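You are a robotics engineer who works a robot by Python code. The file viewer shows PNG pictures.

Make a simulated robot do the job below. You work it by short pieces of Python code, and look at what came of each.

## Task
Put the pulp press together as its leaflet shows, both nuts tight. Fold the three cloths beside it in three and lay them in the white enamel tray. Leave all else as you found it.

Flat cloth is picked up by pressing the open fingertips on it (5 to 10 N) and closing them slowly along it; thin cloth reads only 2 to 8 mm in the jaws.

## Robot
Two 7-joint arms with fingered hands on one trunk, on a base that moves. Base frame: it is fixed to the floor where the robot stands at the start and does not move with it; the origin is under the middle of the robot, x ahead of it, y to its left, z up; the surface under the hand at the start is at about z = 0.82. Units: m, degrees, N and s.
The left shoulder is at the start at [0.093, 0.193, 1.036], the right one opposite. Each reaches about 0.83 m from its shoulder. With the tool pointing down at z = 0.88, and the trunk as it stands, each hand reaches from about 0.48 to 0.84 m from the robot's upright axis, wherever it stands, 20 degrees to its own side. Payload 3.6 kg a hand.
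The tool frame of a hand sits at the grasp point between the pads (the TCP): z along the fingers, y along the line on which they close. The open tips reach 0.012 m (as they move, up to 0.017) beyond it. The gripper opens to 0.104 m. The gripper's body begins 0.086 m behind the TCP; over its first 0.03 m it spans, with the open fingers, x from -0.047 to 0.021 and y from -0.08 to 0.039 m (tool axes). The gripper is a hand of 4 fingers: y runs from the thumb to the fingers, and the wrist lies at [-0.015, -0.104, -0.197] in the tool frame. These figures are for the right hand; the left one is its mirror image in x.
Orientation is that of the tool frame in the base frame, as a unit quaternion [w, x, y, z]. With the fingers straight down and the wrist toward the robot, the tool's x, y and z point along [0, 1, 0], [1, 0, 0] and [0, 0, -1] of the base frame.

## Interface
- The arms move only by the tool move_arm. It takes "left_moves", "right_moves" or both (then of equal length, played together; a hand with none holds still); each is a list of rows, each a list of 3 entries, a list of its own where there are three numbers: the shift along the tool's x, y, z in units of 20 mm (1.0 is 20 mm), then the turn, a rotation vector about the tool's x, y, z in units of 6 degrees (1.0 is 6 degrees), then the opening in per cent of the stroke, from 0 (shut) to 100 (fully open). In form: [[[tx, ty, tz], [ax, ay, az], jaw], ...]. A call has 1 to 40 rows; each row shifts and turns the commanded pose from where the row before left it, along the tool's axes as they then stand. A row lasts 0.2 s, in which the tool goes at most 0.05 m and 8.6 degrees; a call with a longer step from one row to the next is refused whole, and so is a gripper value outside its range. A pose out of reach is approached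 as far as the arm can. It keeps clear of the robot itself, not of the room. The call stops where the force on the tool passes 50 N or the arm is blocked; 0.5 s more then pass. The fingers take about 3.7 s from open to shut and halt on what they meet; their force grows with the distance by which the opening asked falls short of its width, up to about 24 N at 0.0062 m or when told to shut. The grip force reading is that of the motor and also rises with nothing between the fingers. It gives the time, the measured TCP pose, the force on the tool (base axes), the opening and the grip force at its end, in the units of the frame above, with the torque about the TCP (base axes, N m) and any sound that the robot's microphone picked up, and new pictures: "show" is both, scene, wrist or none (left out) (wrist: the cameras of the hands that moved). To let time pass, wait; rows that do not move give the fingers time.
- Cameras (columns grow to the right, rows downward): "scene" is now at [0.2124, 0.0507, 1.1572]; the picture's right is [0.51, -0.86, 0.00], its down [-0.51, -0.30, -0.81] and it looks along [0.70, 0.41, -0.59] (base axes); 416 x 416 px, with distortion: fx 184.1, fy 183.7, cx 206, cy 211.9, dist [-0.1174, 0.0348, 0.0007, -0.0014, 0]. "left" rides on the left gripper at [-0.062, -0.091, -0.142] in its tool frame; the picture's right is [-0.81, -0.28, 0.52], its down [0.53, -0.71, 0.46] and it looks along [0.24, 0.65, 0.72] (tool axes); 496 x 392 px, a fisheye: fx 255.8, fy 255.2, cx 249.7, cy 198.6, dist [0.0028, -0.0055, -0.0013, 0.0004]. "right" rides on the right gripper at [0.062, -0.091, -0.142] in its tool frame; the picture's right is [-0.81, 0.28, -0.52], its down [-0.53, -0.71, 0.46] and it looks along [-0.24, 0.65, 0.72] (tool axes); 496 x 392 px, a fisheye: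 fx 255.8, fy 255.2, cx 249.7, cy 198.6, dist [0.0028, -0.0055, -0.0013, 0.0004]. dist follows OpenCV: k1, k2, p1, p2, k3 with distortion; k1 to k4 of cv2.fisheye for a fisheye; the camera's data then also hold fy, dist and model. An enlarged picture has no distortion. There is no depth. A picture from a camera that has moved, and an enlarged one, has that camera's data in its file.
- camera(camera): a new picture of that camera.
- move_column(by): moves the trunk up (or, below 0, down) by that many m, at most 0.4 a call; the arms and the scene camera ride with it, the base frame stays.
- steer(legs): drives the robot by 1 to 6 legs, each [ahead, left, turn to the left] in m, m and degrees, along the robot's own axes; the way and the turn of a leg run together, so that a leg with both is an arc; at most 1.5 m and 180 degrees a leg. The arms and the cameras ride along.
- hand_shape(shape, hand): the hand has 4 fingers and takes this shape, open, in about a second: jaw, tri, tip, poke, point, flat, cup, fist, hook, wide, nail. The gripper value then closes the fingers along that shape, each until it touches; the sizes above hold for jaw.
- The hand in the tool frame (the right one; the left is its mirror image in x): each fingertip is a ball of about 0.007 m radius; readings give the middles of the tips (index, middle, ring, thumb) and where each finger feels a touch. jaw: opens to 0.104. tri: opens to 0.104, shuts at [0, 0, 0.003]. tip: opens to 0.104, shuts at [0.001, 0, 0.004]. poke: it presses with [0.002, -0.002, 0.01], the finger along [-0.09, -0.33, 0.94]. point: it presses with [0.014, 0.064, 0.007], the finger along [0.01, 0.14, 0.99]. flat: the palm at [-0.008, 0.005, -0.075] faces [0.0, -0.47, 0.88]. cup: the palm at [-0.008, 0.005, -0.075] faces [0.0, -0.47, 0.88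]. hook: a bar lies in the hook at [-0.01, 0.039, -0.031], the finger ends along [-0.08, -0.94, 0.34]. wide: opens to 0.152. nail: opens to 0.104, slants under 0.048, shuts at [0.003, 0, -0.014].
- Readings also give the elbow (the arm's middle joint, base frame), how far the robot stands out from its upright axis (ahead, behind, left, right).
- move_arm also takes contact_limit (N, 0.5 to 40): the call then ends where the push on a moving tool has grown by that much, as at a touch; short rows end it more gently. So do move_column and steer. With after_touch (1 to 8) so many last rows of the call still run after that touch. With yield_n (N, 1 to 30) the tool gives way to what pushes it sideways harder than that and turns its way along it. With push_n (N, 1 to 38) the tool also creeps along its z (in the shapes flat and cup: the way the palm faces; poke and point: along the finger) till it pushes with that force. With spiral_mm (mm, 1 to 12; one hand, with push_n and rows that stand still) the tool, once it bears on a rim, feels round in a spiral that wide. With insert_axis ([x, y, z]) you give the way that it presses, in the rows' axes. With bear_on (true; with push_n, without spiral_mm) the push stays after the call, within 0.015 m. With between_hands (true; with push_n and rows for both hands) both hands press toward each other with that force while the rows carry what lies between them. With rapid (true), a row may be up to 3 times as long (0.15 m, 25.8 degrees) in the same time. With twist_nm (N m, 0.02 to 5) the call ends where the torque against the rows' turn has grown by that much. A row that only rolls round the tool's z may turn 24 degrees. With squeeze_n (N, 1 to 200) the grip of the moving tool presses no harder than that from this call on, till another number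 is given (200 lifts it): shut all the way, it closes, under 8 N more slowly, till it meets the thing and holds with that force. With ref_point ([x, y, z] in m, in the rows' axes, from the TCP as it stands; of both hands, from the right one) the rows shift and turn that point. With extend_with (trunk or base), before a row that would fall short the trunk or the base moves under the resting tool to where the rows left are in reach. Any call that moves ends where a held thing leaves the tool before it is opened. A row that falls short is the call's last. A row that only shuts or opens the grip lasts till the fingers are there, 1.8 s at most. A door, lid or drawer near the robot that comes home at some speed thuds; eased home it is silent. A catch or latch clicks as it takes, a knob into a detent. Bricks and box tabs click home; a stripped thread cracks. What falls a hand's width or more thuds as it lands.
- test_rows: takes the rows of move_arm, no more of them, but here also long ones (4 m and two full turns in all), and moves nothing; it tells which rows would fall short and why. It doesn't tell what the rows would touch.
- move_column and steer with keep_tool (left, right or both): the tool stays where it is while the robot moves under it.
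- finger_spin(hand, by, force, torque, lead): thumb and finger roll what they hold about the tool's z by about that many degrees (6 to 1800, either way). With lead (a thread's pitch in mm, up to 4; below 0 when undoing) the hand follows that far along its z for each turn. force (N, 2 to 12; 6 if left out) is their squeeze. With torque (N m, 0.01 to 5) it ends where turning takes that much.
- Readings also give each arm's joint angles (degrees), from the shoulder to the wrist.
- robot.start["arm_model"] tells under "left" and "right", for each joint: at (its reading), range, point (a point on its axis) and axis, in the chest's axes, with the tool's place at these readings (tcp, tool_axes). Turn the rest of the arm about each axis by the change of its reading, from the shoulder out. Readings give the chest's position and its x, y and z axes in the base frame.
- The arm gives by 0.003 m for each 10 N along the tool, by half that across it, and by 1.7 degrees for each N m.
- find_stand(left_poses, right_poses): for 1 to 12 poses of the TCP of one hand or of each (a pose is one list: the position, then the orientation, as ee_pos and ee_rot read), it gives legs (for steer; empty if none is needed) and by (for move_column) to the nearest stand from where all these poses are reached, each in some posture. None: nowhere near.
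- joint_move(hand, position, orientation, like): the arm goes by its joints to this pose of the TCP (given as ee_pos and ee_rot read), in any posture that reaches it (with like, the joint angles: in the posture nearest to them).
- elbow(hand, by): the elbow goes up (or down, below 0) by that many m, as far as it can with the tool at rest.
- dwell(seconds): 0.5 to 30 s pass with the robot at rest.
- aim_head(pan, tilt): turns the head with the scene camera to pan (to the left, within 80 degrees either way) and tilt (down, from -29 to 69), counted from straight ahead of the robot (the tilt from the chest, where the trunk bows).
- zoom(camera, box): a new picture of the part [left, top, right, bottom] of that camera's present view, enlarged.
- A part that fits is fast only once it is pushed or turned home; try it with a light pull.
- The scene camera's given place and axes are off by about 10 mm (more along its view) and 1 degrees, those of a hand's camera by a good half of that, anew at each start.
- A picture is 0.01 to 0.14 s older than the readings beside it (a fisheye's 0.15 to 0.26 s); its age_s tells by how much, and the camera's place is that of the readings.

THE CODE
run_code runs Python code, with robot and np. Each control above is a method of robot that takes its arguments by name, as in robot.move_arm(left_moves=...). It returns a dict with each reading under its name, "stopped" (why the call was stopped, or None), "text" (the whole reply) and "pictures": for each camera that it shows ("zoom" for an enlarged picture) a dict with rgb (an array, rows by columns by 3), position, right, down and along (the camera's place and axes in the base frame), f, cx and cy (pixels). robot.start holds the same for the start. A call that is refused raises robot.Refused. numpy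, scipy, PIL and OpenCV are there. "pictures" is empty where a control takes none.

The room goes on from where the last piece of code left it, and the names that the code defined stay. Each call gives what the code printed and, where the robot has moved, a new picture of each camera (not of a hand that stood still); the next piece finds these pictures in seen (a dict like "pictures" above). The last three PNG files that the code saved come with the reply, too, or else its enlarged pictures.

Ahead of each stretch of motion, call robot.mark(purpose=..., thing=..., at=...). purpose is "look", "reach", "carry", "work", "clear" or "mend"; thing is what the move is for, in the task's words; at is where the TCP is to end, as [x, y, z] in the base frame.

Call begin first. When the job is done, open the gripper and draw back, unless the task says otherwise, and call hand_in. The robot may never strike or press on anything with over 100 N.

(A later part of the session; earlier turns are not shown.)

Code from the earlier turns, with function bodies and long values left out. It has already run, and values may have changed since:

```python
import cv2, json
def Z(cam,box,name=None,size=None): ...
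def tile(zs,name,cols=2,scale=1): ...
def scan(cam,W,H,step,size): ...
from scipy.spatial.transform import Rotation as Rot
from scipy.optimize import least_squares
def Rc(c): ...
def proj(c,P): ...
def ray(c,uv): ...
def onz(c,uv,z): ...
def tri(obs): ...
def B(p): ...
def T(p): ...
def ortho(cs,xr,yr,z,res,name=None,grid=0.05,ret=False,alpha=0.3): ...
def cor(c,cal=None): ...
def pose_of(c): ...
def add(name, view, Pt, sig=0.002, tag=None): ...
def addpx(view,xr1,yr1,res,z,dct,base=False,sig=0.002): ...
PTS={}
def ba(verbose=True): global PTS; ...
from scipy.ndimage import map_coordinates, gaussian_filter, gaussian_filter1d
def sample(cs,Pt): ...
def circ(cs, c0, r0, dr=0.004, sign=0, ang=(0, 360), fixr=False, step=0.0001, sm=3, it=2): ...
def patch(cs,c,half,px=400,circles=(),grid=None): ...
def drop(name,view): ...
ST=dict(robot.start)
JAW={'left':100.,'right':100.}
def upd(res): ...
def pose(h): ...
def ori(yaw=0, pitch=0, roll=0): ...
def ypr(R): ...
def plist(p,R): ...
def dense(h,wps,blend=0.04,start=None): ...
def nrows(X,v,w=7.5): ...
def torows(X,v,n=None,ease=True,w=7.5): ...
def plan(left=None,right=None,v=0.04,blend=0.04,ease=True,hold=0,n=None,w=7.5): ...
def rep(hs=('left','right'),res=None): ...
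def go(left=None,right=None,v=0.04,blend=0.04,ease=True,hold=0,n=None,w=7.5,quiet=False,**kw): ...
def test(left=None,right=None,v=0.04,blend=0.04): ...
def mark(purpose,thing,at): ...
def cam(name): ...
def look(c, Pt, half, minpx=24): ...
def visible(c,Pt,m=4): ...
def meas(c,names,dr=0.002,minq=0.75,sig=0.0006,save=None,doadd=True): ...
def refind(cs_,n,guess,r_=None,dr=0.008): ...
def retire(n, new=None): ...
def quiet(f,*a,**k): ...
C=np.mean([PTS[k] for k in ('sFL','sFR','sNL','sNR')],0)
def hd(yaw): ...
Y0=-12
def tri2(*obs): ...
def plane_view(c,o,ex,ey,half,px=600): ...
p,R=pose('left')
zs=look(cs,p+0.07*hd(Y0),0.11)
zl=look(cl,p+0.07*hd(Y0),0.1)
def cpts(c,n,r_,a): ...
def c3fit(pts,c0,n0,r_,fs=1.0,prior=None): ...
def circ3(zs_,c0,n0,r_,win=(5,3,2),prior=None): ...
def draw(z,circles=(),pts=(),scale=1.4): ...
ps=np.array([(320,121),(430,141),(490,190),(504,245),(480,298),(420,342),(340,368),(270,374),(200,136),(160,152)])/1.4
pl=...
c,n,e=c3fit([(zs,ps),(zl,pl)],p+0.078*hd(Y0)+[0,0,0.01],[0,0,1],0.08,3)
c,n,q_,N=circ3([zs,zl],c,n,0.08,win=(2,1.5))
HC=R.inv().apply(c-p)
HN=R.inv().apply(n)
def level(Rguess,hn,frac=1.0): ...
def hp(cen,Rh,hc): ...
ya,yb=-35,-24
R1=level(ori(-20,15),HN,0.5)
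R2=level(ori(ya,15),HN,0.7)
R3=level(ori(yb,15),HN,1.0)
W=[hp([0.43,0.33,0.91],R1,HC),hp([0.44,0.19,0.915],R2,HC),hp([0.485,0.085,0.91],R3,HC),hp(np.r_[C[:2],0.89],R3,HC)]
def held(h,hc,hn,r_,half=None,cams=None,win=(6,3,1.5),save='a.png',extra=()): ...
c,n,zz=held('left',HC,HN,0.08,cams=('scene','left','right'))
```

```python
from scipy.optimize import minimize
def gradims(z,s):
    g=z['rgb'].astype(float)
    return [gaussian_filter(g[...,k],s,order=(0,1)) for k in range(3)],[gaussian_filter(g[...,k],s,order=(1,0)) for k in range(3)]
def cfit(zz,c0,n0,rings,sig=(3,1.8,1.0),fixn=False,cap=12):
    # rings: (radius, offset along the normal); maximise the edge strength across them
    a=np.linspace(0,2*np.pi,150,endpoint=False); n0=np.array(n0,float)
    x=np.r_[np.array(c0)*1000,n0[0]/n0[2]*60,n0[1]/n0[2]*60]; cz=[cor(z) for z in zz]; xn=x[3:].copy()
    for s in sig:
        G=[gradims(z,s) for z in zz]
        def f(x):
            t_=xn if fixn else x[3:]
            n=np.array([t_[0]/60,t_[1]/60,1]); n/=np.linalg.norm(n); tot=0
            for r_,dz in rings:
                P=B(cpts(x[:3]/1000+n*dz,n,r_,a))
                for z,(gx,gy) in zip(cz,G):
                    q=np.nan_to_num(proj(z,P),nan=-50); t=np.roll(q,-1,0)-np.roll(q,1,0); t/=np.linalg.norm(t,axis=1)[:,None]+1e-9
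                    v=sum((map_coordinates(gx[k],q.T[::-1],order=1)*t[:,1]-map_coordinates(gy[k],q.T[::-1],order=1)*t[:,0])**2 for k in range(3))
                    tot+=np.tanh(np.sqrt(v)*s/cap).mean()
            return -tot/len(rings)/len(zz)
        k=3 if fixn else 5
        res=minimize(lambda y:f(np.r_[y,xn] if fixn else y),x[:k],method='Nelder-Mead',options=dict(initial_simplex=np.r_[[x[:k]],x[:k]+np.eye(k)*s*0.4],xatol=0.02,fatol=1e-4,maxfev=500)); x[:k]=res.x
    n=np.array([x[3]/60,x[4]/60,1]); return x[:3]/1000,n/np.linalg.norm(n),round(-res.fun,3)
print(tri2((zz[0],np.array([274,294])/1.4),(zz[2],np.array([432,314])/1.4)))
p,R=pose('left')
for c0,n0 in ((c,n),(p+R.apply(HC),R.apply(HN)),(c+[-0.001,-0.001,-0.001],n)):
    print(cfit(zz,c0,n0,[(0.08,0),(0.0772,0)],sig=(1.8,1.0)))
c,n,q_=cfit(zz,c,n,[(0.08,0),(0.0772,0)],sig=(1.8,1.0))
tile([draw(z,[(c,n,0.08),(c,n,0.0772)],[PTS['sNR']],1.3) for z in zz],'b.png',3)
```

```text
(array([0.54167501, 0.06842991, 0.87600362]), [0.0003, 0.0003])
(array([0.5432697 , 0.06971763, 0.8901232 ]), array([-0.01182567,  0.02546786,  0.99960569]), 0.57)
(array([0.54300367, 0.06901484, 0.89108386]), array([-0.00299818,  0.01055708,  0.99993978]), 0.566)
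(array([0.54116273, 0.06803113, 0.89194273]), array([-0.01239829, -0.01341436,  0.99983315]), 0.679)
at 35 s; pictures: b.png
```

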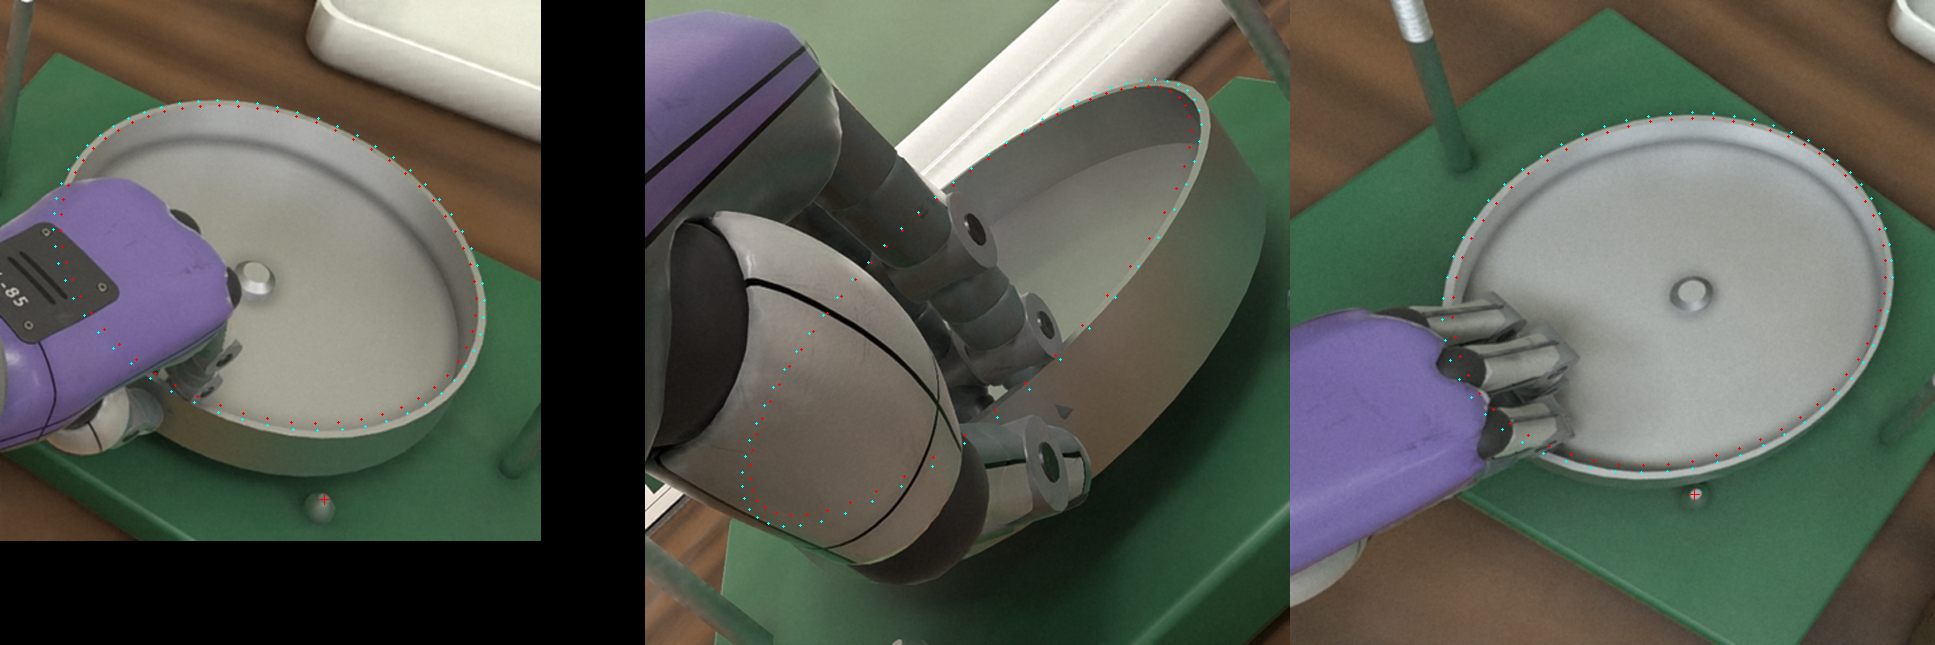

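```python
c=np.array([0.5414,0.0682,0.8919]); HC=R.inv().apply(c-p); HN=R.inv().apply([-0.012,-0.013,1])
d=np.r_[C[:2]-c[:2],0]
r=go(left=[(p+d+[0,0,-0.01],),(p+d+[0,0,-0.031],)],v=0.006,blend=0.003,contact_limit=5)
p,R=pose('left'); print(p+R.apply(HC))
def held(h,hc,hn,rings,half=None,cams=None,save='a.png',pts=(),fixn=False,sig=(2.5,1.5,1.0),c0=None,n0=None,jit=0.0012):
    if c0 is None: p,R=pose(h); c0=p+R.apply(hc); n0=R.apply(hn)
    cs_=[cam(k) for k in (cams or ('scene',h))]
    zz=[look(c,c0,half or rings[0][0]*1.3) for c in cs_]
    F=[cfit(zz,c0+np.array(o)*jit,n0,rings,sig if i==0 else sig[1:],fixn) for i,o in enumerate([(0,0,0),(1,1,0),(-1,-1,0),(1,-1,0),(-1,1,0)])]
    c,n,q_=max(F,key=lambda f:f[2])
    print('centre',np.round(c,4),'n',np.round(n,3),'tilt',round(np.degrees(np.arccos(n[2])),1),'q',[f[2] for f in F],'off the guess',np.round((c-c0)*1000,1))
    if save: tile([draw(z,[(c+n*dz,n,r_) for r_,dz in rings],pts,1.3) for z in zz],save,len(zz))
    return c,n,zz
c,n,zz=held('left',HC,HN,[(0.08,0),(0.0772,0)],cams=('scene','right'))
```

```text
left p [0.4661 0.091  0.8577] ypr [-24.8  26.3   2.4] F [-0.1  0.1 -0.1] M [0.07 0.27 0.01] gap 0.0003 grip 23.5 wide q [99.4, 52.0, -120.2, 126.5, -20.4, -56.1, 102.3]
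t 37.5 stopped: stopped in row 8 (left hand): the force on the tool changed by as much as was asked; the commanded pose now lies on the row's line, as far along as the tool got | ['left_touch: [[-0.0096, 0.004, -0.0013], [0.0104, 0.0, 0.0008], [0.0297, 0.0014, -0.001], [-0.0011, -0.0036, 0.004]]', "left joints allow a turn about the tool's z of: [310.0, -100.0]", "stopped in row 8 (left hand): the force on the tool changed by as much as was asked; the commanded pose now lies on the row's line, as far along as the tool got"]
[0.54329902 0.07260922 0.86971563]
centre [0.5436 0.0712 0.8693] n [-0.022 -0.01   1.   ] tilt 1.4 q [0.78, 0.78, 0.78, 0.78, 0.78] off the guess [ 0.3 -1.4 -0.4]
at 38 s; pictures: scene, left, a.png
```

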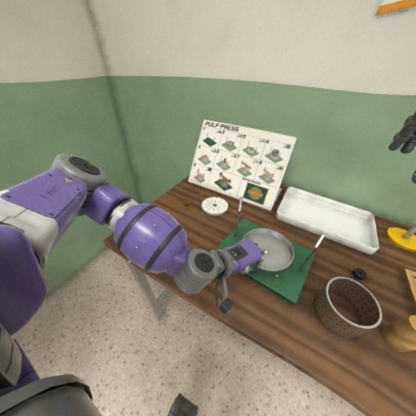

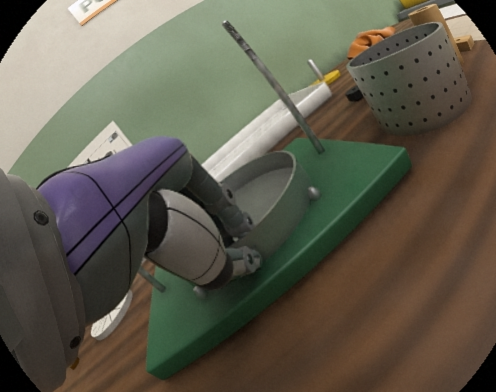

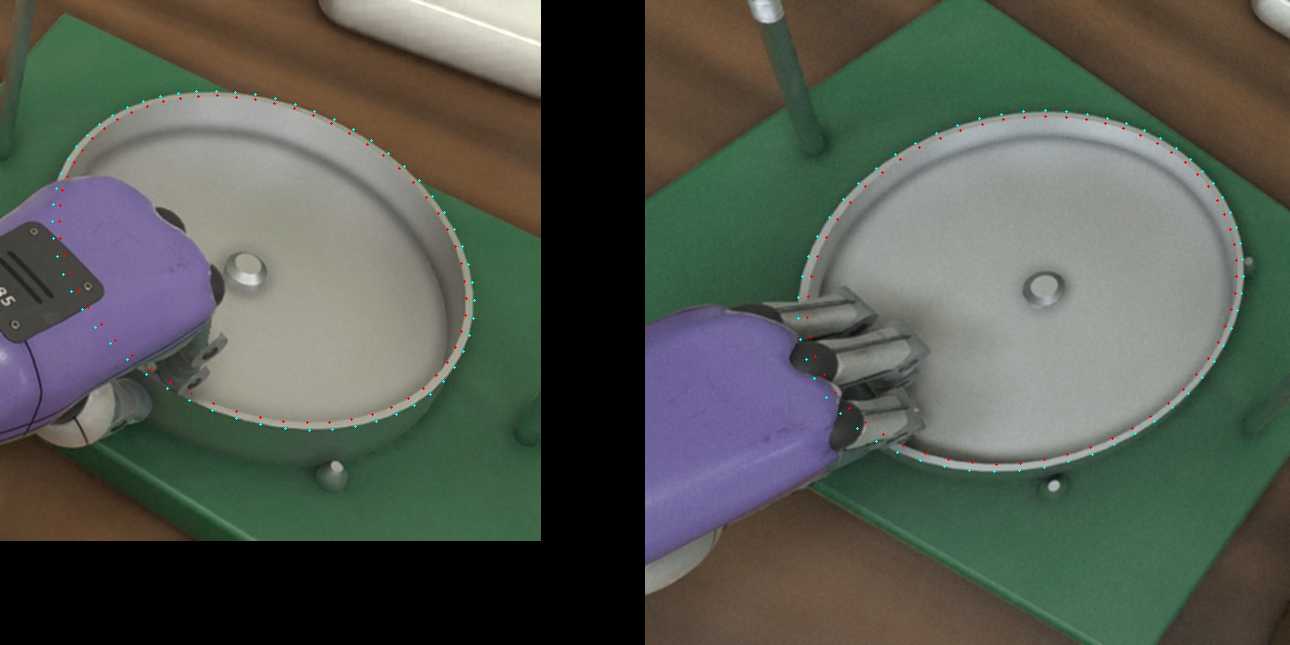

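```python
p,R=pose('left')
r=go(left=[(p+[-0.0003,0.001,-0.002],),(p+[-0.0003,0.001,-0.009],)],v=0.003,blend=0.001,contact_limit=8)
p,R=pose('left'); print(p+R.apply(HC))
c,n,zz=held('left',HC,HN,[(0.08,0),(0.0772,0)],cams=('scene','right'))
```

```text
left p [0.4652 0.0925 0.8573] ypr [-24.8  26.3   2.4] F [ 0.2 -0.6  1.3] M [0.09 0.33 0.04] gap 0.0015 grip 24.0 wide q [98.9, 52.4, -119.9, 126.6, -20.6, -55.9, 102.1]
t 39.0 stopped: stopped in row 5 (left hand): the force on the tool changed by as much as was asked; the commanded pose now lies on the row's line, as far along as the tool got | ['left_touch: [[-0.0098, 0.0039, -0.0007], [0.0094, 0.0005, 0.0002], [0.0301, 0.0, -0.001], [-0.0004, -0.0042, 0.0043]]', "left joints allow a turn about the tool's z of: [310.0, -100.0]", "stopped in row 5 (left hand): the force on the tool changed by as much as was asked; the commanded pose now lies on the row's line, as far along as the tool got"]
[0.54239422 0.07414263 0.86931563]
centre [0.5422 0.0725 0.8686] n [-0.017 -0.008  1.   ] tilt 1.1 q [0.784, 0.703, 0.784, 0.784, 0.784] off the guess [-0.2 -1.7 -0.7]
at 39 s; pictures: scene, a.png
```

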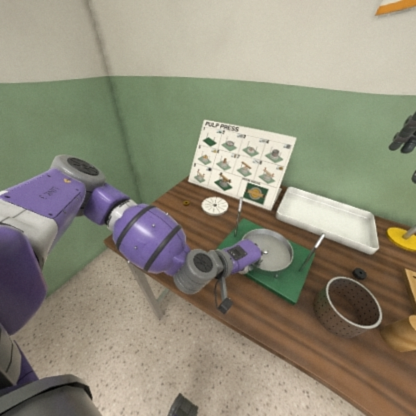

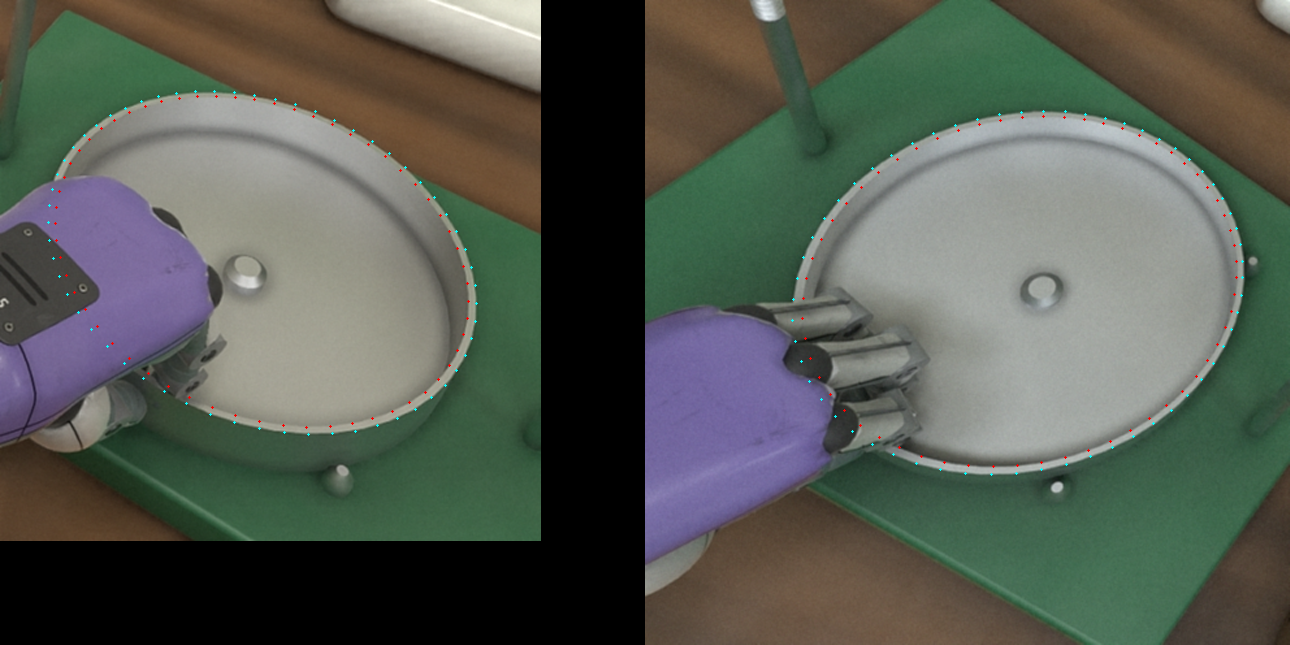

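```python
p,R=pose('left'); D=PTS['disc']
YD=10; Rd=ori(YD,0.5); gd=np.r_[D[:2],0.83]-0.002*Rd.apply([1,0,0])
W=[(p+[0,0,0.03],R,12),([0.47,0.105,0.95],ori(-18,14),25),([0.50,0.16,1.06],ori(-5,3),50),([0.60,0.30,1.05],ori(5,0),70),(gd+[0,0,0.12],Rd,80),(gd+[0,0,0.05],Rd,80)]
test(left=W+[(gd,)],blend=0.03)
test(left=W+[(gd,),(gd+[0,0,0.12],),([0.62,0.29,1.05],),(np.r_[C[:2],1.05],ori(-6)),(np.r_[C[:2],0.855],)],blend=0.03)
tile([zs],'a.png',1,0.2)
```

```text
19 rows: every row is in reach
left fingertips at the last pose, as now bent (base frame): [[0.522, 0.551, 0.826], [0.513, 0.566, 0.827], [0.503, 0.581, 0.829], [0.507, 0.55, 0.828]]
35 rows: every row is in reach
left fingertips at the last pose, as now bent (base frame): [[0.487, 0.259, 0.85], [0.482, 0.275, 0.851], [0.477, 0.293, 0.853], [0.472, 0.262, 0.852]]
at 39 s; pictures: scene, a.png
```

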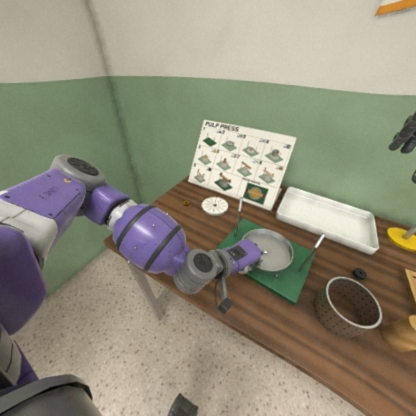

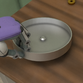

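```python
mark('clear','drip pan',p+[0,0,0.03])
r=go(left=[(p+[0,0,0.001],R,9)],n=1,hold=1,quiet=True)
p,R=pose('left')
mark('reach','drain disc',gd)
W=[(p+[0,0,0.03],R,10),([0.465,0.10,0.96],ori(-18,14),18),([0.48,0.125,1.065],ori(-8,4),35),([0.59,0.28,1.065],ori(5,0),65),(gd+[0,0,0.12],Rd,78),(gd+[0,0,0.045],Rd,80)]
r=go(left=W,blend=0.03,v=0.035,hold=2); print(ST['left_fingertips'])
cs=cam('scene'); cl=cam('left'); cr=cam('right')
meas(cl,['disc'],doadd=False)
c,n,zz=held('left',None,None,[(0.08,0),(0.0772,0)],cams=('scene','right'),c0=np.r_[C[:2],0.866],n0=[0,0,1],save='b.png')
tile([look(cs,D+[0,0,0.03],0.1),look(cl,D+[0,0,0.02],0.1)],'a.png',2,1.3)
```

```text
left p [0.6793 0.3306 0.872 ] ypr [10.   0.6 -0.1] F [0.4 0.1 0.4] M [0.   0.09 0.01] gap 0.1161 grip 0.0 wide q [113.1, 42.4, -115.3, 62.6, 71.9, -35.3, 48.0]
t 45.4 stopped: None | ['left_mean force: [0.36, 0.1, 0.19]', 'right_mean force: [0.15, -0.01, -0.07]', "left joints allow a turn about the tool's z of: [10.0, -70.0]"]
[[-0.0066, 0.0656, 0.0], [0.011, 0.0675, -0.0009], [0.0279, 0.0674, -0.0033], [-0.0009, -0.0682, -0.0025]]
left disc d [0.2 1.4] (0.00912, 1.0, 120) ok
centre [0.5424 0.0729 0.868 ] n [-0.011 -0.001  1.   ] tilt 0.6 q [0.907, 0.75, 0.907, 0.907, 0.907] off the guess [-0.8  0.7  2. ]
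at 45 s; pictures: scene, left, b.png, a.png
```

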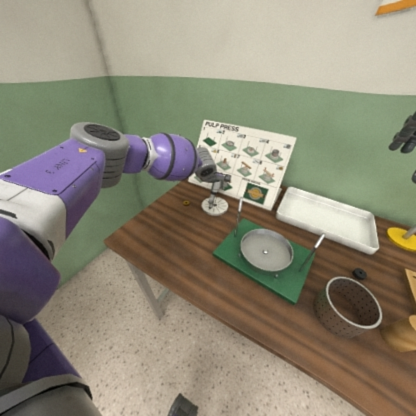

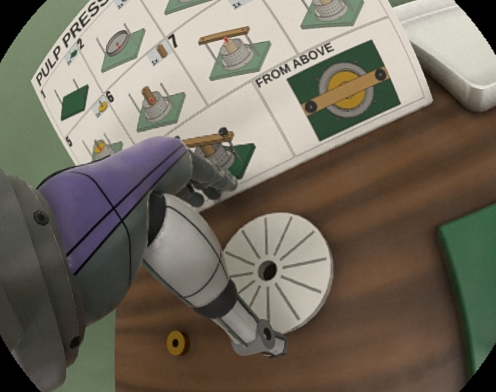

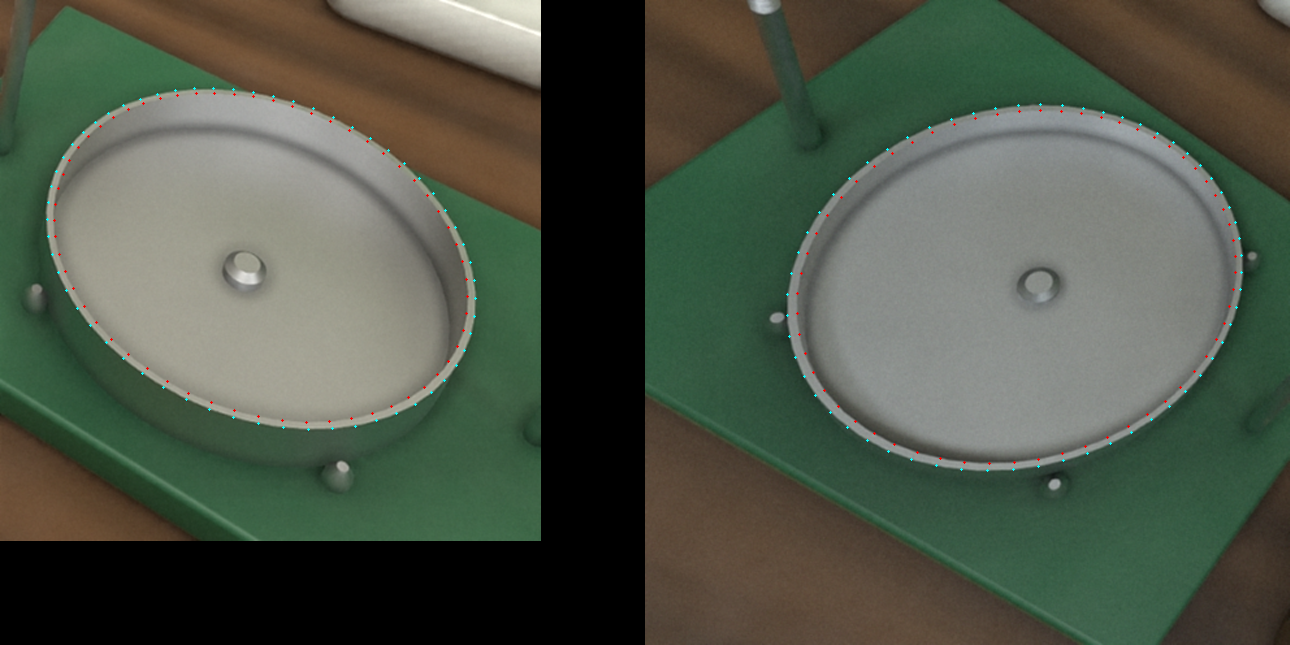

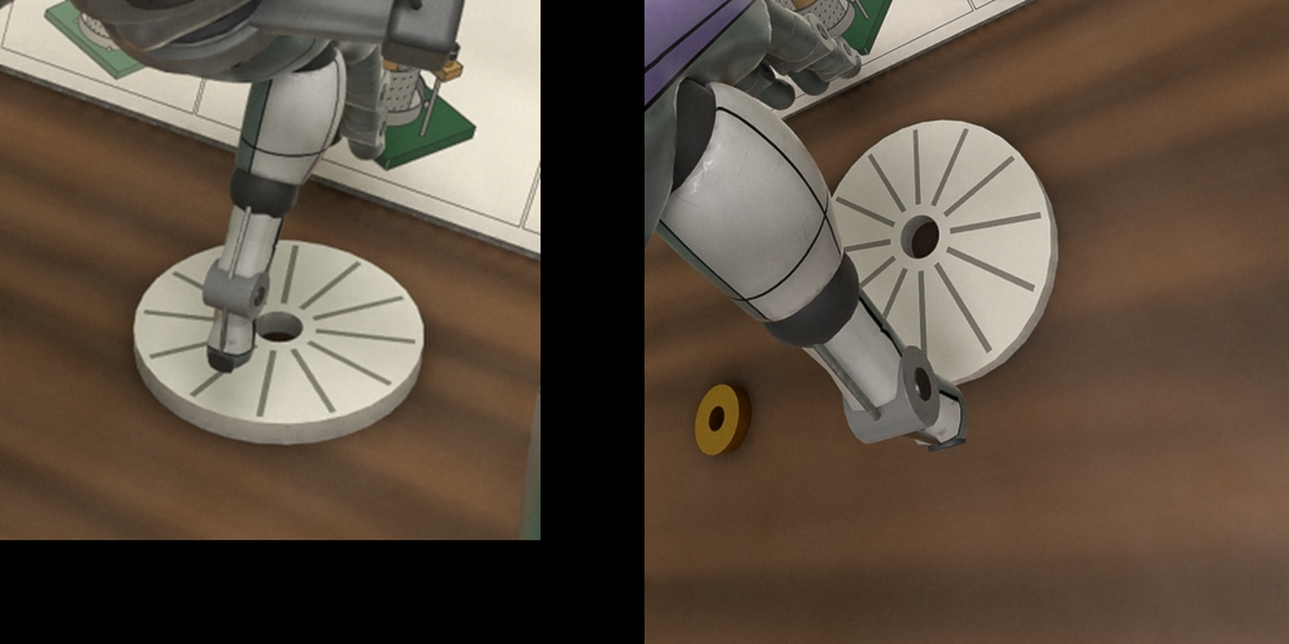

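```python
cs=cam('scene'); z=look(cs,np.r_[C[:2],0.866],0.1)
for zz_ in (0.865,0.867,0.869): print(circ([z],np.r_[C[:2],zz_],0.0772,dr=0.0012,sign=0,it=3))
gd=np.r_[D[:2]+[0.0002,0.001],0.8297]-0.002*Rd.apply([1,0,0])
r=go(left=[(gd,Rd,79)],v=0.012,contact_limit=5); print(ST['left_fingertips'])
r=go(left=[(None,None,60)],n=1,hold=1,squeeze_n=14); print(ST['left_fingertips'])
mark('carry','drain disc',np.r_[C[:2],0.853])
p,R=pose('left')
r=go(left=[(p+[0,0,0.04],)],v=0.01,hold=2); print(ST['left_fingertips'])
cs=cam('scene'); cl=cam('left'); p,R=pose('left')
tile([look(cs,p,0.09),look(cl,p,0.075)],'a.png',2,1.3)
```

```text
(array([0.54489876, 0.07320723, 0.865     ]), 0.07792, 1.0, 120)
(array([0.54335889, 0.07318104, 0.867     ]), 0.0777, 1.0, 120)
(array([0.54311144, 0.07255423, 0.869     ]), 0.07864, 0.68, 120)
left p [0.6787 0.3316 0.8297] ypr [10.   0.6 -0.1] F [0.6 0.3 0.2] M [-0.03  0.1   0.  ] gap 0.1161 grip 0.0 wide q [107.3, 39.8, -114.4, 57.2, 70.7, -31.2, 48.2]
t 47.6 stopped: None | ["left joints allow a turn about the tool's z of: [0.0, -60.0]"]
[[-0.0066, 0.0656, 0.0], [0.011, 0.0675, -0.0009], [0.0279, 0.0674, -0.0033], [-0.0003, -0.0683, -0.0036]]
left p [0.6793 0.3315 0.831 ] ypr [10.   0.7 -0.1] F [1.  0.4 1.9] M [-0.01  0.09 -0.01] gap 0.1023 grip 13.6 wide q [107.4, 39.8, -114.4, 57.2, 70.7, -31.2, 48.1]
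t 49.0 stopped: None | ['left_mean force: [0.37, 0.18, 0.9]', 'left_touch: [[-0.006, 0.0492, 0.0], [0.0104, 0.0552, 0.0076], -, [-0.0003, -0.0554, -0.0005]]', 'right_mean force: [0.14, 0.01, -0.05]', "left joints allow a turn about the tool's z of: [0.0, -60.0]"]
[[-0.0059, 0.0542, 0.0042], [0.011, 0.0555, 0.0044], [0.0274, 0.0517, -0.0006], [0.0, -0.0599, 0.0008]]
left p [0.6798 0.3314 0.8706] ypr [10.   0.4 -0. ] F [ 0.5 -0.2  0.3] M [0.02 0.09 0.02] gap 0.0909 grip 0.1 wide q [112.7, 42.1, -115.0, 61.8, 72.4, -35.3, 47.1]
t 51.2 stopped: stopped in row 9 (left hand): the held thing left the tool; the commanded pose is now the measured one | ['left_mean force: [0.4, 0.04, -0.05]', 'right_mean force: [0.13, 0.01, -0.08]', "left joints allow a turn about the tool's z of: [10.0, -70.0]", 'stopped in row 9 (left hand): the held thing left the tool; the commanded pose is now the measured one']
[[-0.0058, 0.0509, 0.0036], [0.0103, 0.0516, 0.0041], [0.0274, 0.0525, 0.0002], [0.0003, -0.0522, 0.002]]
at 51 s; pictures: scene, left, a.png
```

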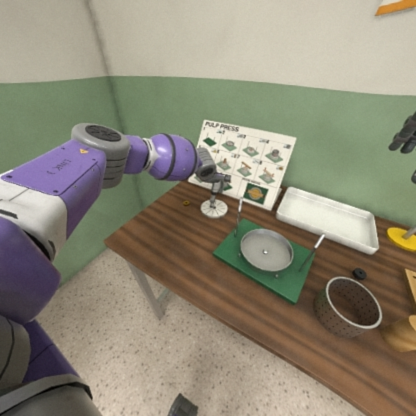

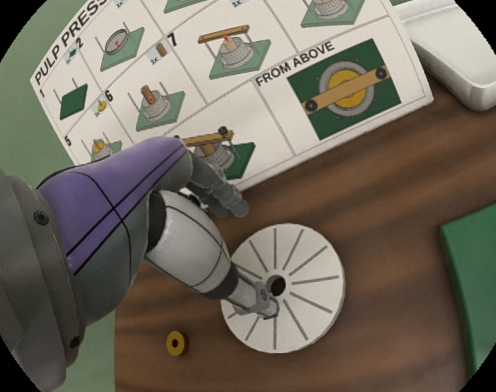

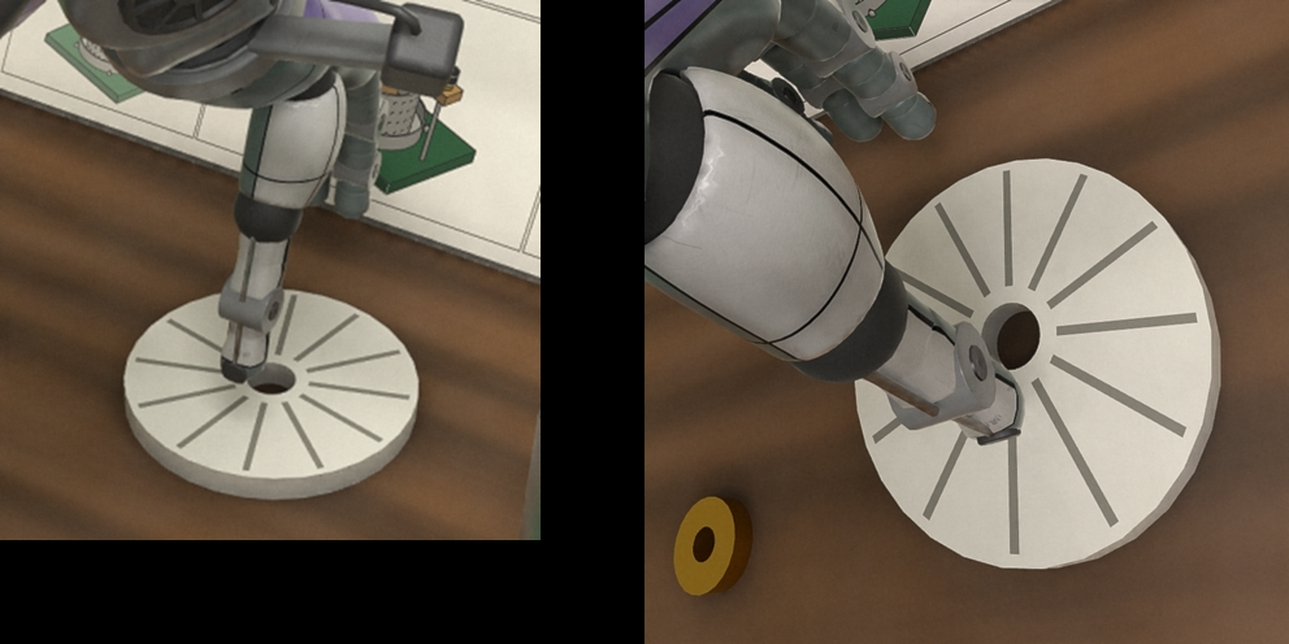

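```python
o=refind([cs,cl],'disc',D+[-0.02,0,0],r_=0.009,dr=0.006)
o=refind([cs,cl],'disc',o[1][1][0],r_=0.009,dr=0.002)
cr=cam('right')
zN=look(cs,PTS['sNR']+[0,0,0.003],0.022); zN2=look(cs,PTS['sNL']+[0,0,0.003],0.022)
Cp=np.array([0.5426,0.073,0]); up=[0,0,1]
ims=[]
for z,s in ((zN,'sNR'),(zN2,'sNL')):
    S=PTS[s]
    im=cv2.resize(z['rgb'],None,fx=2,fy=2,interpolation=cv2.INTER_CUBIC); a=np.linspace(0,2*np.pi,400)
    for c_,r_,col,k in ((Cp+[0,0,0.868],0.08,(0,255,255),1),(Cp+[0,0,0.843],0.08,(255,0,0),1),(Cp+[0,0,0.839],0.08,(255,255,0),1),(S,0.002,(0,255,255),20),(np.r_[S[:2],0.843],0.005,(255,0,0),15),(np.r_[S[:2],0.839],0.005,(255,255,0),15)):
        for u in proj(cor(z),B(cpts(c_,up,r_,a[::k]))):
            if abs(u).max()<2000: cv2.circle(im,tuple(int(round(x)) for x in (u+0.5)*2-0.5),1,col,-1)
    ims.append(im)
tile(ims,'a.png',2)
```

```text
scene [0.6613 0.327  0.8307] (0.01141, 0.53, 120)
left [0.6643 0.3287 0.8307] (0.00917, 0.78, 120)
scene [0.6641 0.3264 0.8307] (0.00906, 0.83, 120)
left [0.6643 0.3287 0.8307] (0.00917, 0.78, 120)
at 51 s; pictures: a.png
```

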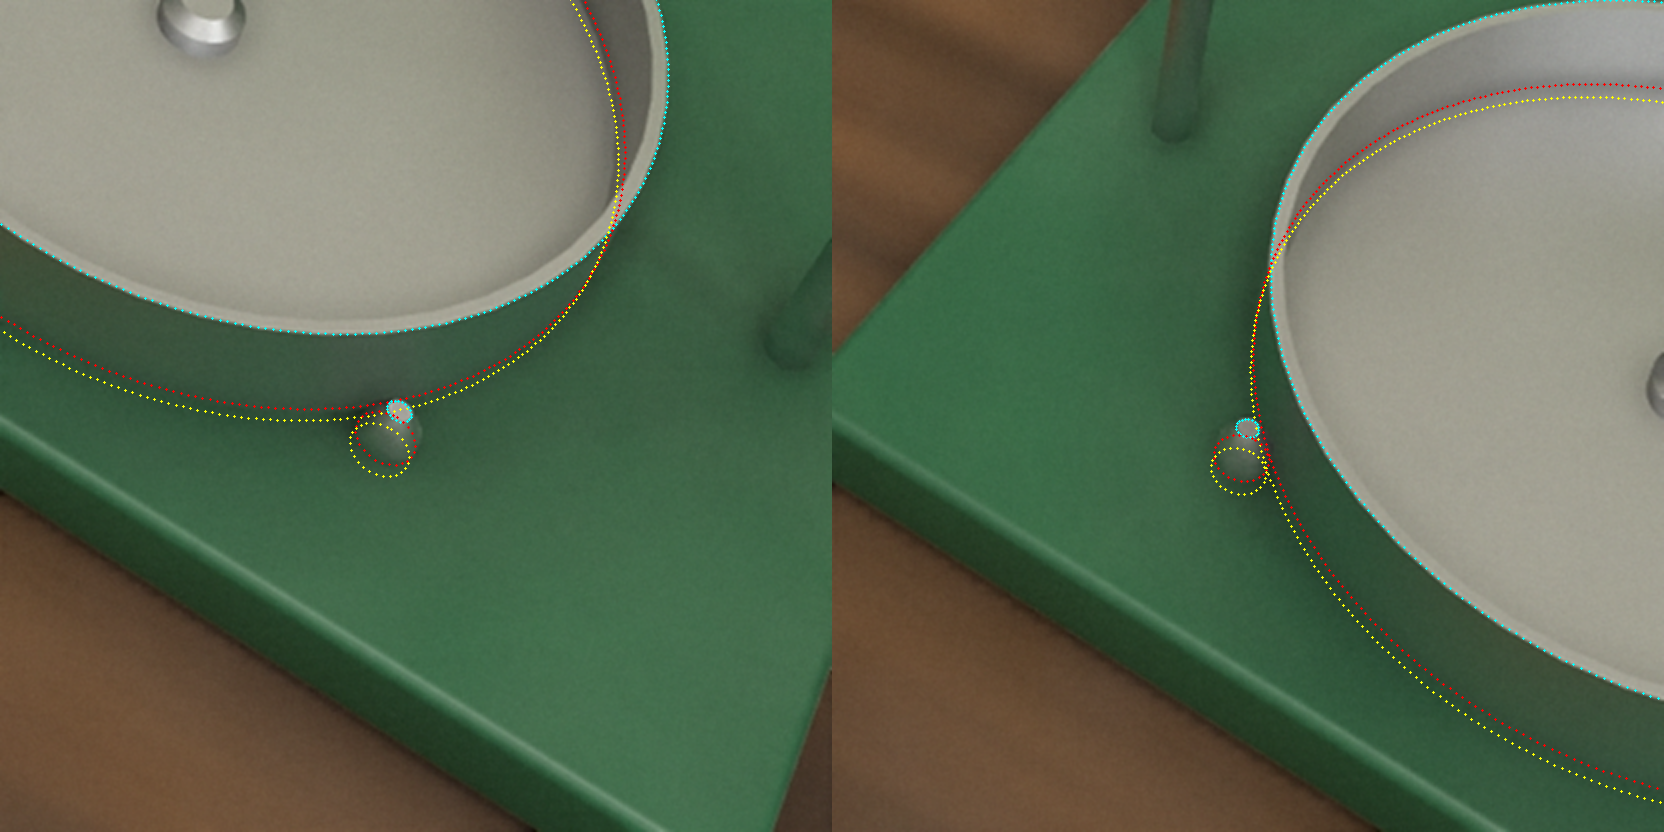

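```python
retire('disc',[0.6643,0.3284,0.8307]); D=PTS['disc']
YD=6; Rd=ori(YD,0)
gd=np.r_[D[:2],0.832]+0.0325*hd(YD)
mark('mend','drain disc',gd)
r=upd(robot.hand_shape(shape='tri',hand='left')); JAW['left']=100; print(ST['left_fingertips'])
r=go(left=[(gd+[0,0,0.018],Rd,49)],n=8,hold=4,squeeze_n=200); print(ST['left_fingertips'])
cs=cam('scene'); cl=cam('left'); p,R=pose('left'); tips=p+R.apply(ST['left_fingertips']); print(tips)
zs=look(cs,D+[0.01,0,0.01],0.045); zl=look(cl,D+[0.02,0,0.01],0.05)
tile([draw(z,[(D,up,0.009),(D,up,0.054),(tips[3],up,0.007)],tips) for z in (zs,zl)],'a.png',2)
```

```text
[[-0.0079, 0.0557, 0.0043], [0.0092, 0.0598, 0.0043], [0.0248, -0.006, -0.0534], [-0.0004, -0.0586, 0.0016]]
left p [0.6965 0.3321 0.8502] ypr [6.2 0.1 0.1] F [ 0.1 -0.4  0.2] M [0.05 0.02 0.04] gap 0.0492 grip 0.0 tri q [107.4, 37.4, -111.1, 50.0, 82.5, -32.1, 31.1]
t 54.7 stopped: None | ['left_mean force: [0.01, -0.16, 0.28]', 'right_mean force: [0.15, 0.01, -0.07]', "left joints allow a turn about the tool's z of: [0.0, -60.0]"]
[[-0.0097, 0.0314, 0.0041], [0.0092, 0.0323, 0.0042], [0.0246, -0.0071, -0.0556], [-0.0007, -0.0335, 0.0027]]
[[0.72877352 0.32582084 0.84614362]
 [0.72763281 0.34470794 0.84606477]
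 [0.68670845 0.35570212 0.90581328]
 [0.66327957 0.3277768  0.84744202]]
at 55 s; pictures: scene, left, a.png
```

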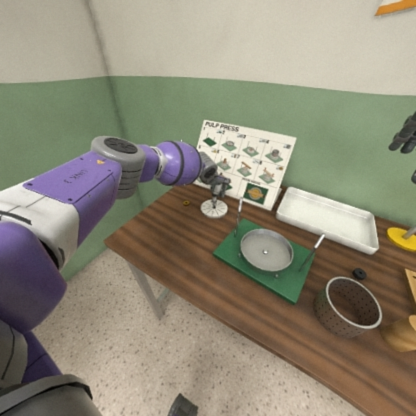

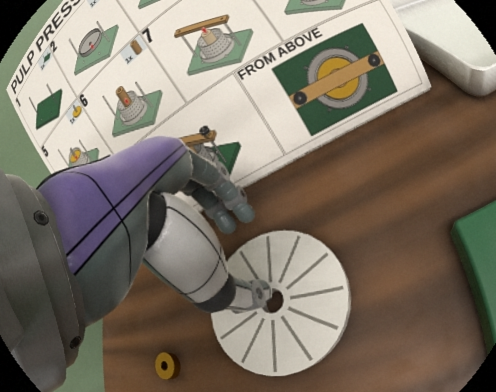

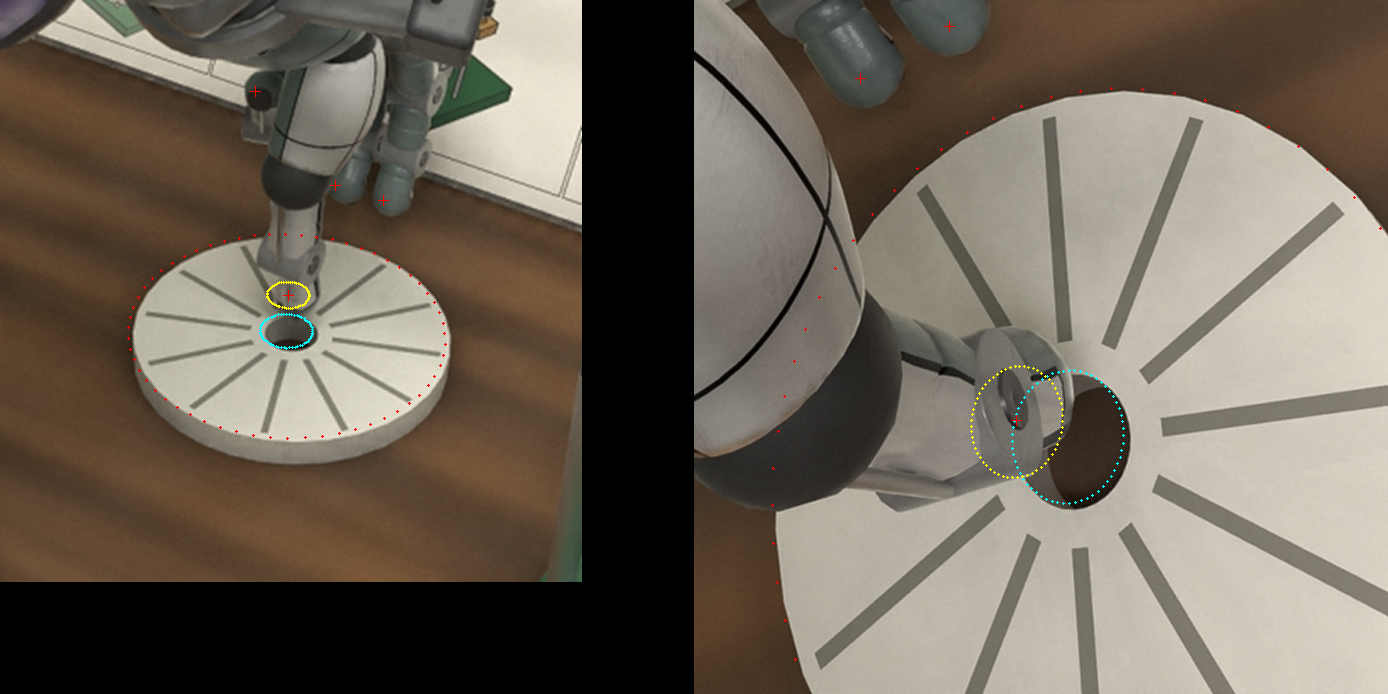

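```python
Rd=ori(YD,1.3); g2=gd+[0,0.0008,-0.0012]
r=go(left=[(g2+[0,0,0.012],Rd),(g2,Rd)],v=0.006,blend=0.002,contact_limit=5); print(ST['left_fingertips'])
p,R=pose('left')
if p[2]<0.833:
    r=go(left=[(None,None,0)],n=1,hold=1,squeeze_n=12); print(ST['left_fingertips'])
    mark('carry','drain disc',np.r_[C[:2],0.865]+0.03*hd(-6))
    p,R=pose('left')
    r=go(left=[(p+[0,0,0.035],)],v=0.01,hold=2); print(ST['left_fingertips'])
cs=cam('scene'); cl=cam('left'); p,R=pose('left')
zs=look(cs,p-0.03*hd(YD),0.075); zl=look(cl,p-0.03*hd(YD),0.07)
tile([zs,zl],'a.png',2,1.3)
```

```text
left p [0.697  0.3325 0.8324] ypr [ 6.   1.  -0.2] F [ 0.  -0.2  3.9] M [0.02 0.19 0.02] gap 0.0495 grip 0.1 tri q [104.7, 36.5, -110.4, 47.8, 82.0, -29.3, 30.8]
t 56.2 stopped: None | ['left_touch: [-, -, -, [-0.0034, -0.0372, 0.0109]]', "left joints allow a turn about the tool's z of: [0.0, -60.0]"]
[[-0.0097, 0.0314, 0.0041], [0.0092, 0.0323, 0.0042], [0.0246, -0.0071, -0.0556], [0.0, -0.0345, 0.0027]]
left p [0.6967 0.332  0.8326] ypr [ 5.9  1.  -0.2] F [-0.1  0.3  3.2] M [-0.02  0.15 -0.01] gap 0.0357 grip 12.5 tri q [104.8, 36.5, -110.4, 47.9, 82.0, -29.4, 30.8]
t 57.9 stopped: None | ['left_mean force: [-0.73, -0.49, 3.79]', 'left_touch: [[-0.008, 0.0188, 0.0038], [0.0096, 0.0185, 0.0033], -, [-0.0012, -0.0264, 0.0042]]', 'right_mean force: [0.18, 0.03, -0.13]', "left joints allow a turn about the tool's z of: [0.0, -60.0]"]
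[[-0.0081, 0.0232, 0.0037], [0.0089, 0.0242, 0.0039], [0.024, -0.0058, -0.0628], [0.0002, -0.0296, 0.0038]]
left p [0.6973 0.3323 0.8657] ypr [ 5.9  1.2 -0.2] F [ 0.1  0.1 -0.8] M [ 0.01 -0.01  0.  ] gap 0.0354 grip 12.0 tri q [108.7, 39.3, -110.0, 53.3, 79.7, -33.0, 33.0]
t 59.6 stopped: None | ['left_mean force: [0.29, 0.07, -0.78]', 'left_touch: [[-0.0078, 0.0181, 0.0038], [0.0089, 0.019, 0.0042], -, [0.0005, -0.0239, 0.0034]]', 'right_mean force: [0.16, -0.03, -0.08]', "left joints allow a turn about the tool's z of: [0.0, -60.0]"]
[[-0.0081, 0.0232, 0.0037], [0.0089, 0.0242, 0.0039], [0.0249, -0.0039, -0.0657], [0.0004, -0.0303, 0.0031]]
at 60 s; pictures: scene, left, a.png
```

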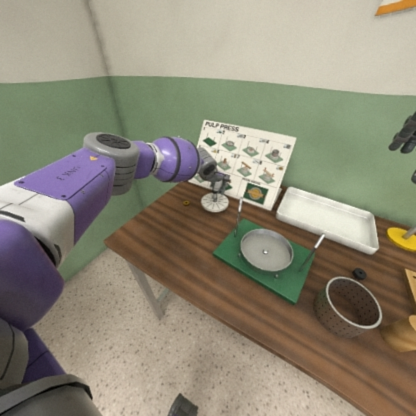

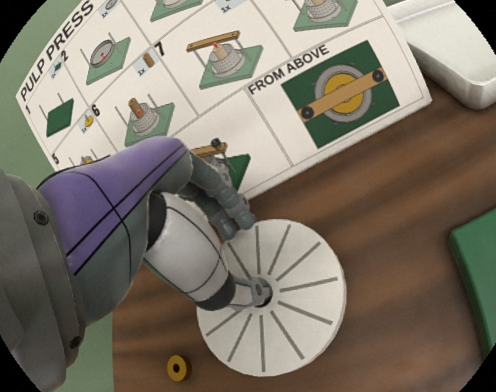

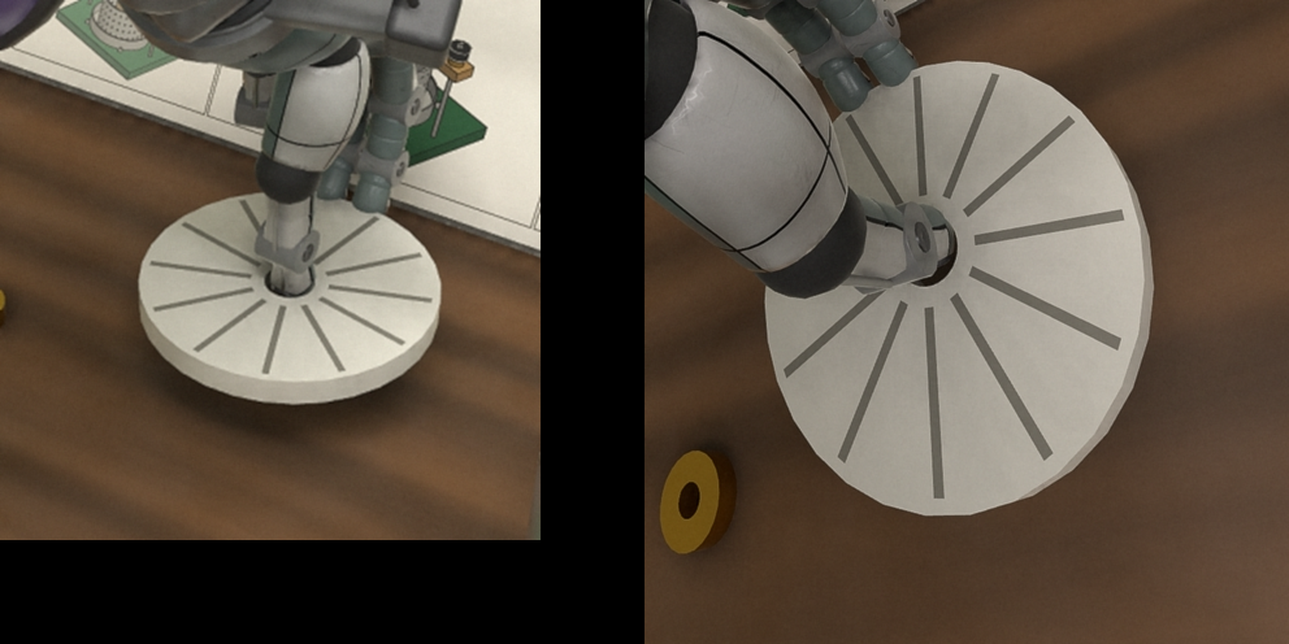

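```python
c0=p+R.apply([0,-0.033,0.0])
c,n,zz=held('left',None,None,[(0.054,0),(0.009,0)],c0=c0,n0=[0,0,1],save=None,sig=(4,2,1))
HC=R.inv().apply(c-p); HN=R.inv().apply(n); print(HC,HN)
Cp=np.array([0.5426,0.0729,0])
R3=level(ori(-6,1),HN); print(ypr(R3))
W=[hp([0.655,0.32,1.0],R,HC),hp([0.62,0.27,1.055],ori(2,1),HC),hp([0.555,0.10,1.055],R3,HC),hp(Cp+[0,0,0.99],R3,HC),hp(Cp+[0,0,0.888],R3,HC)]
r=go(left=W,v=0.028,blend=0.03,hold=2)
c,n,zz=held('left',HC,HN,[(0.054,0),(0.009,0)],cams=('scene','left','right'))
```

```text
centre [0.6664 0.3267 0.863 ] n [-0.002 -0.017  1.   ] tilt 1.0 q [0.7, 0.7, 0.685, 0.7, 0.69] off the guess [ 1.8 -2.1 -2. ]
[-0.00231814 -0.03143771  0.00200749] [-0.0205038   0.01752599 -0.99963615]
[-6.   1.  -1.2]
left p [0.5737 0.072  0.8892] ypr [-6.1  1.1 -1.2] F [ 0.4 -0.5 -0.5] M [0.06 0.04 0.04] gap 0.036 grip 12.0 tri q [117.8, 31.8, -115.6, 99.7, 46.1, -53.0, 84.4]
t 64.8 stopped: None | ['left_mean force: [0.23, -0.04, -0.86]', 'left_touch: [[-0.0091, 0.0184, 0.0039], [0.009, 0.0194, 0.0033], -, [-0.0013, -0.0242, 0.0032]]', 'right_mean force: [0.33, 0.36, 0.17]', "left joints allow a turn about the tool's z of: [30.0, -130.0]"]
centre [0.5421 0.0726 0.887 ] n [-0.003  0.014  1.   ] tilt 0.8 q [0.659, 0.659, 0.659, 0.659, 0.66] off the guess [-0.1 -0.4  0.4]
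at 65 s; pictures: scene, left, a.png
```

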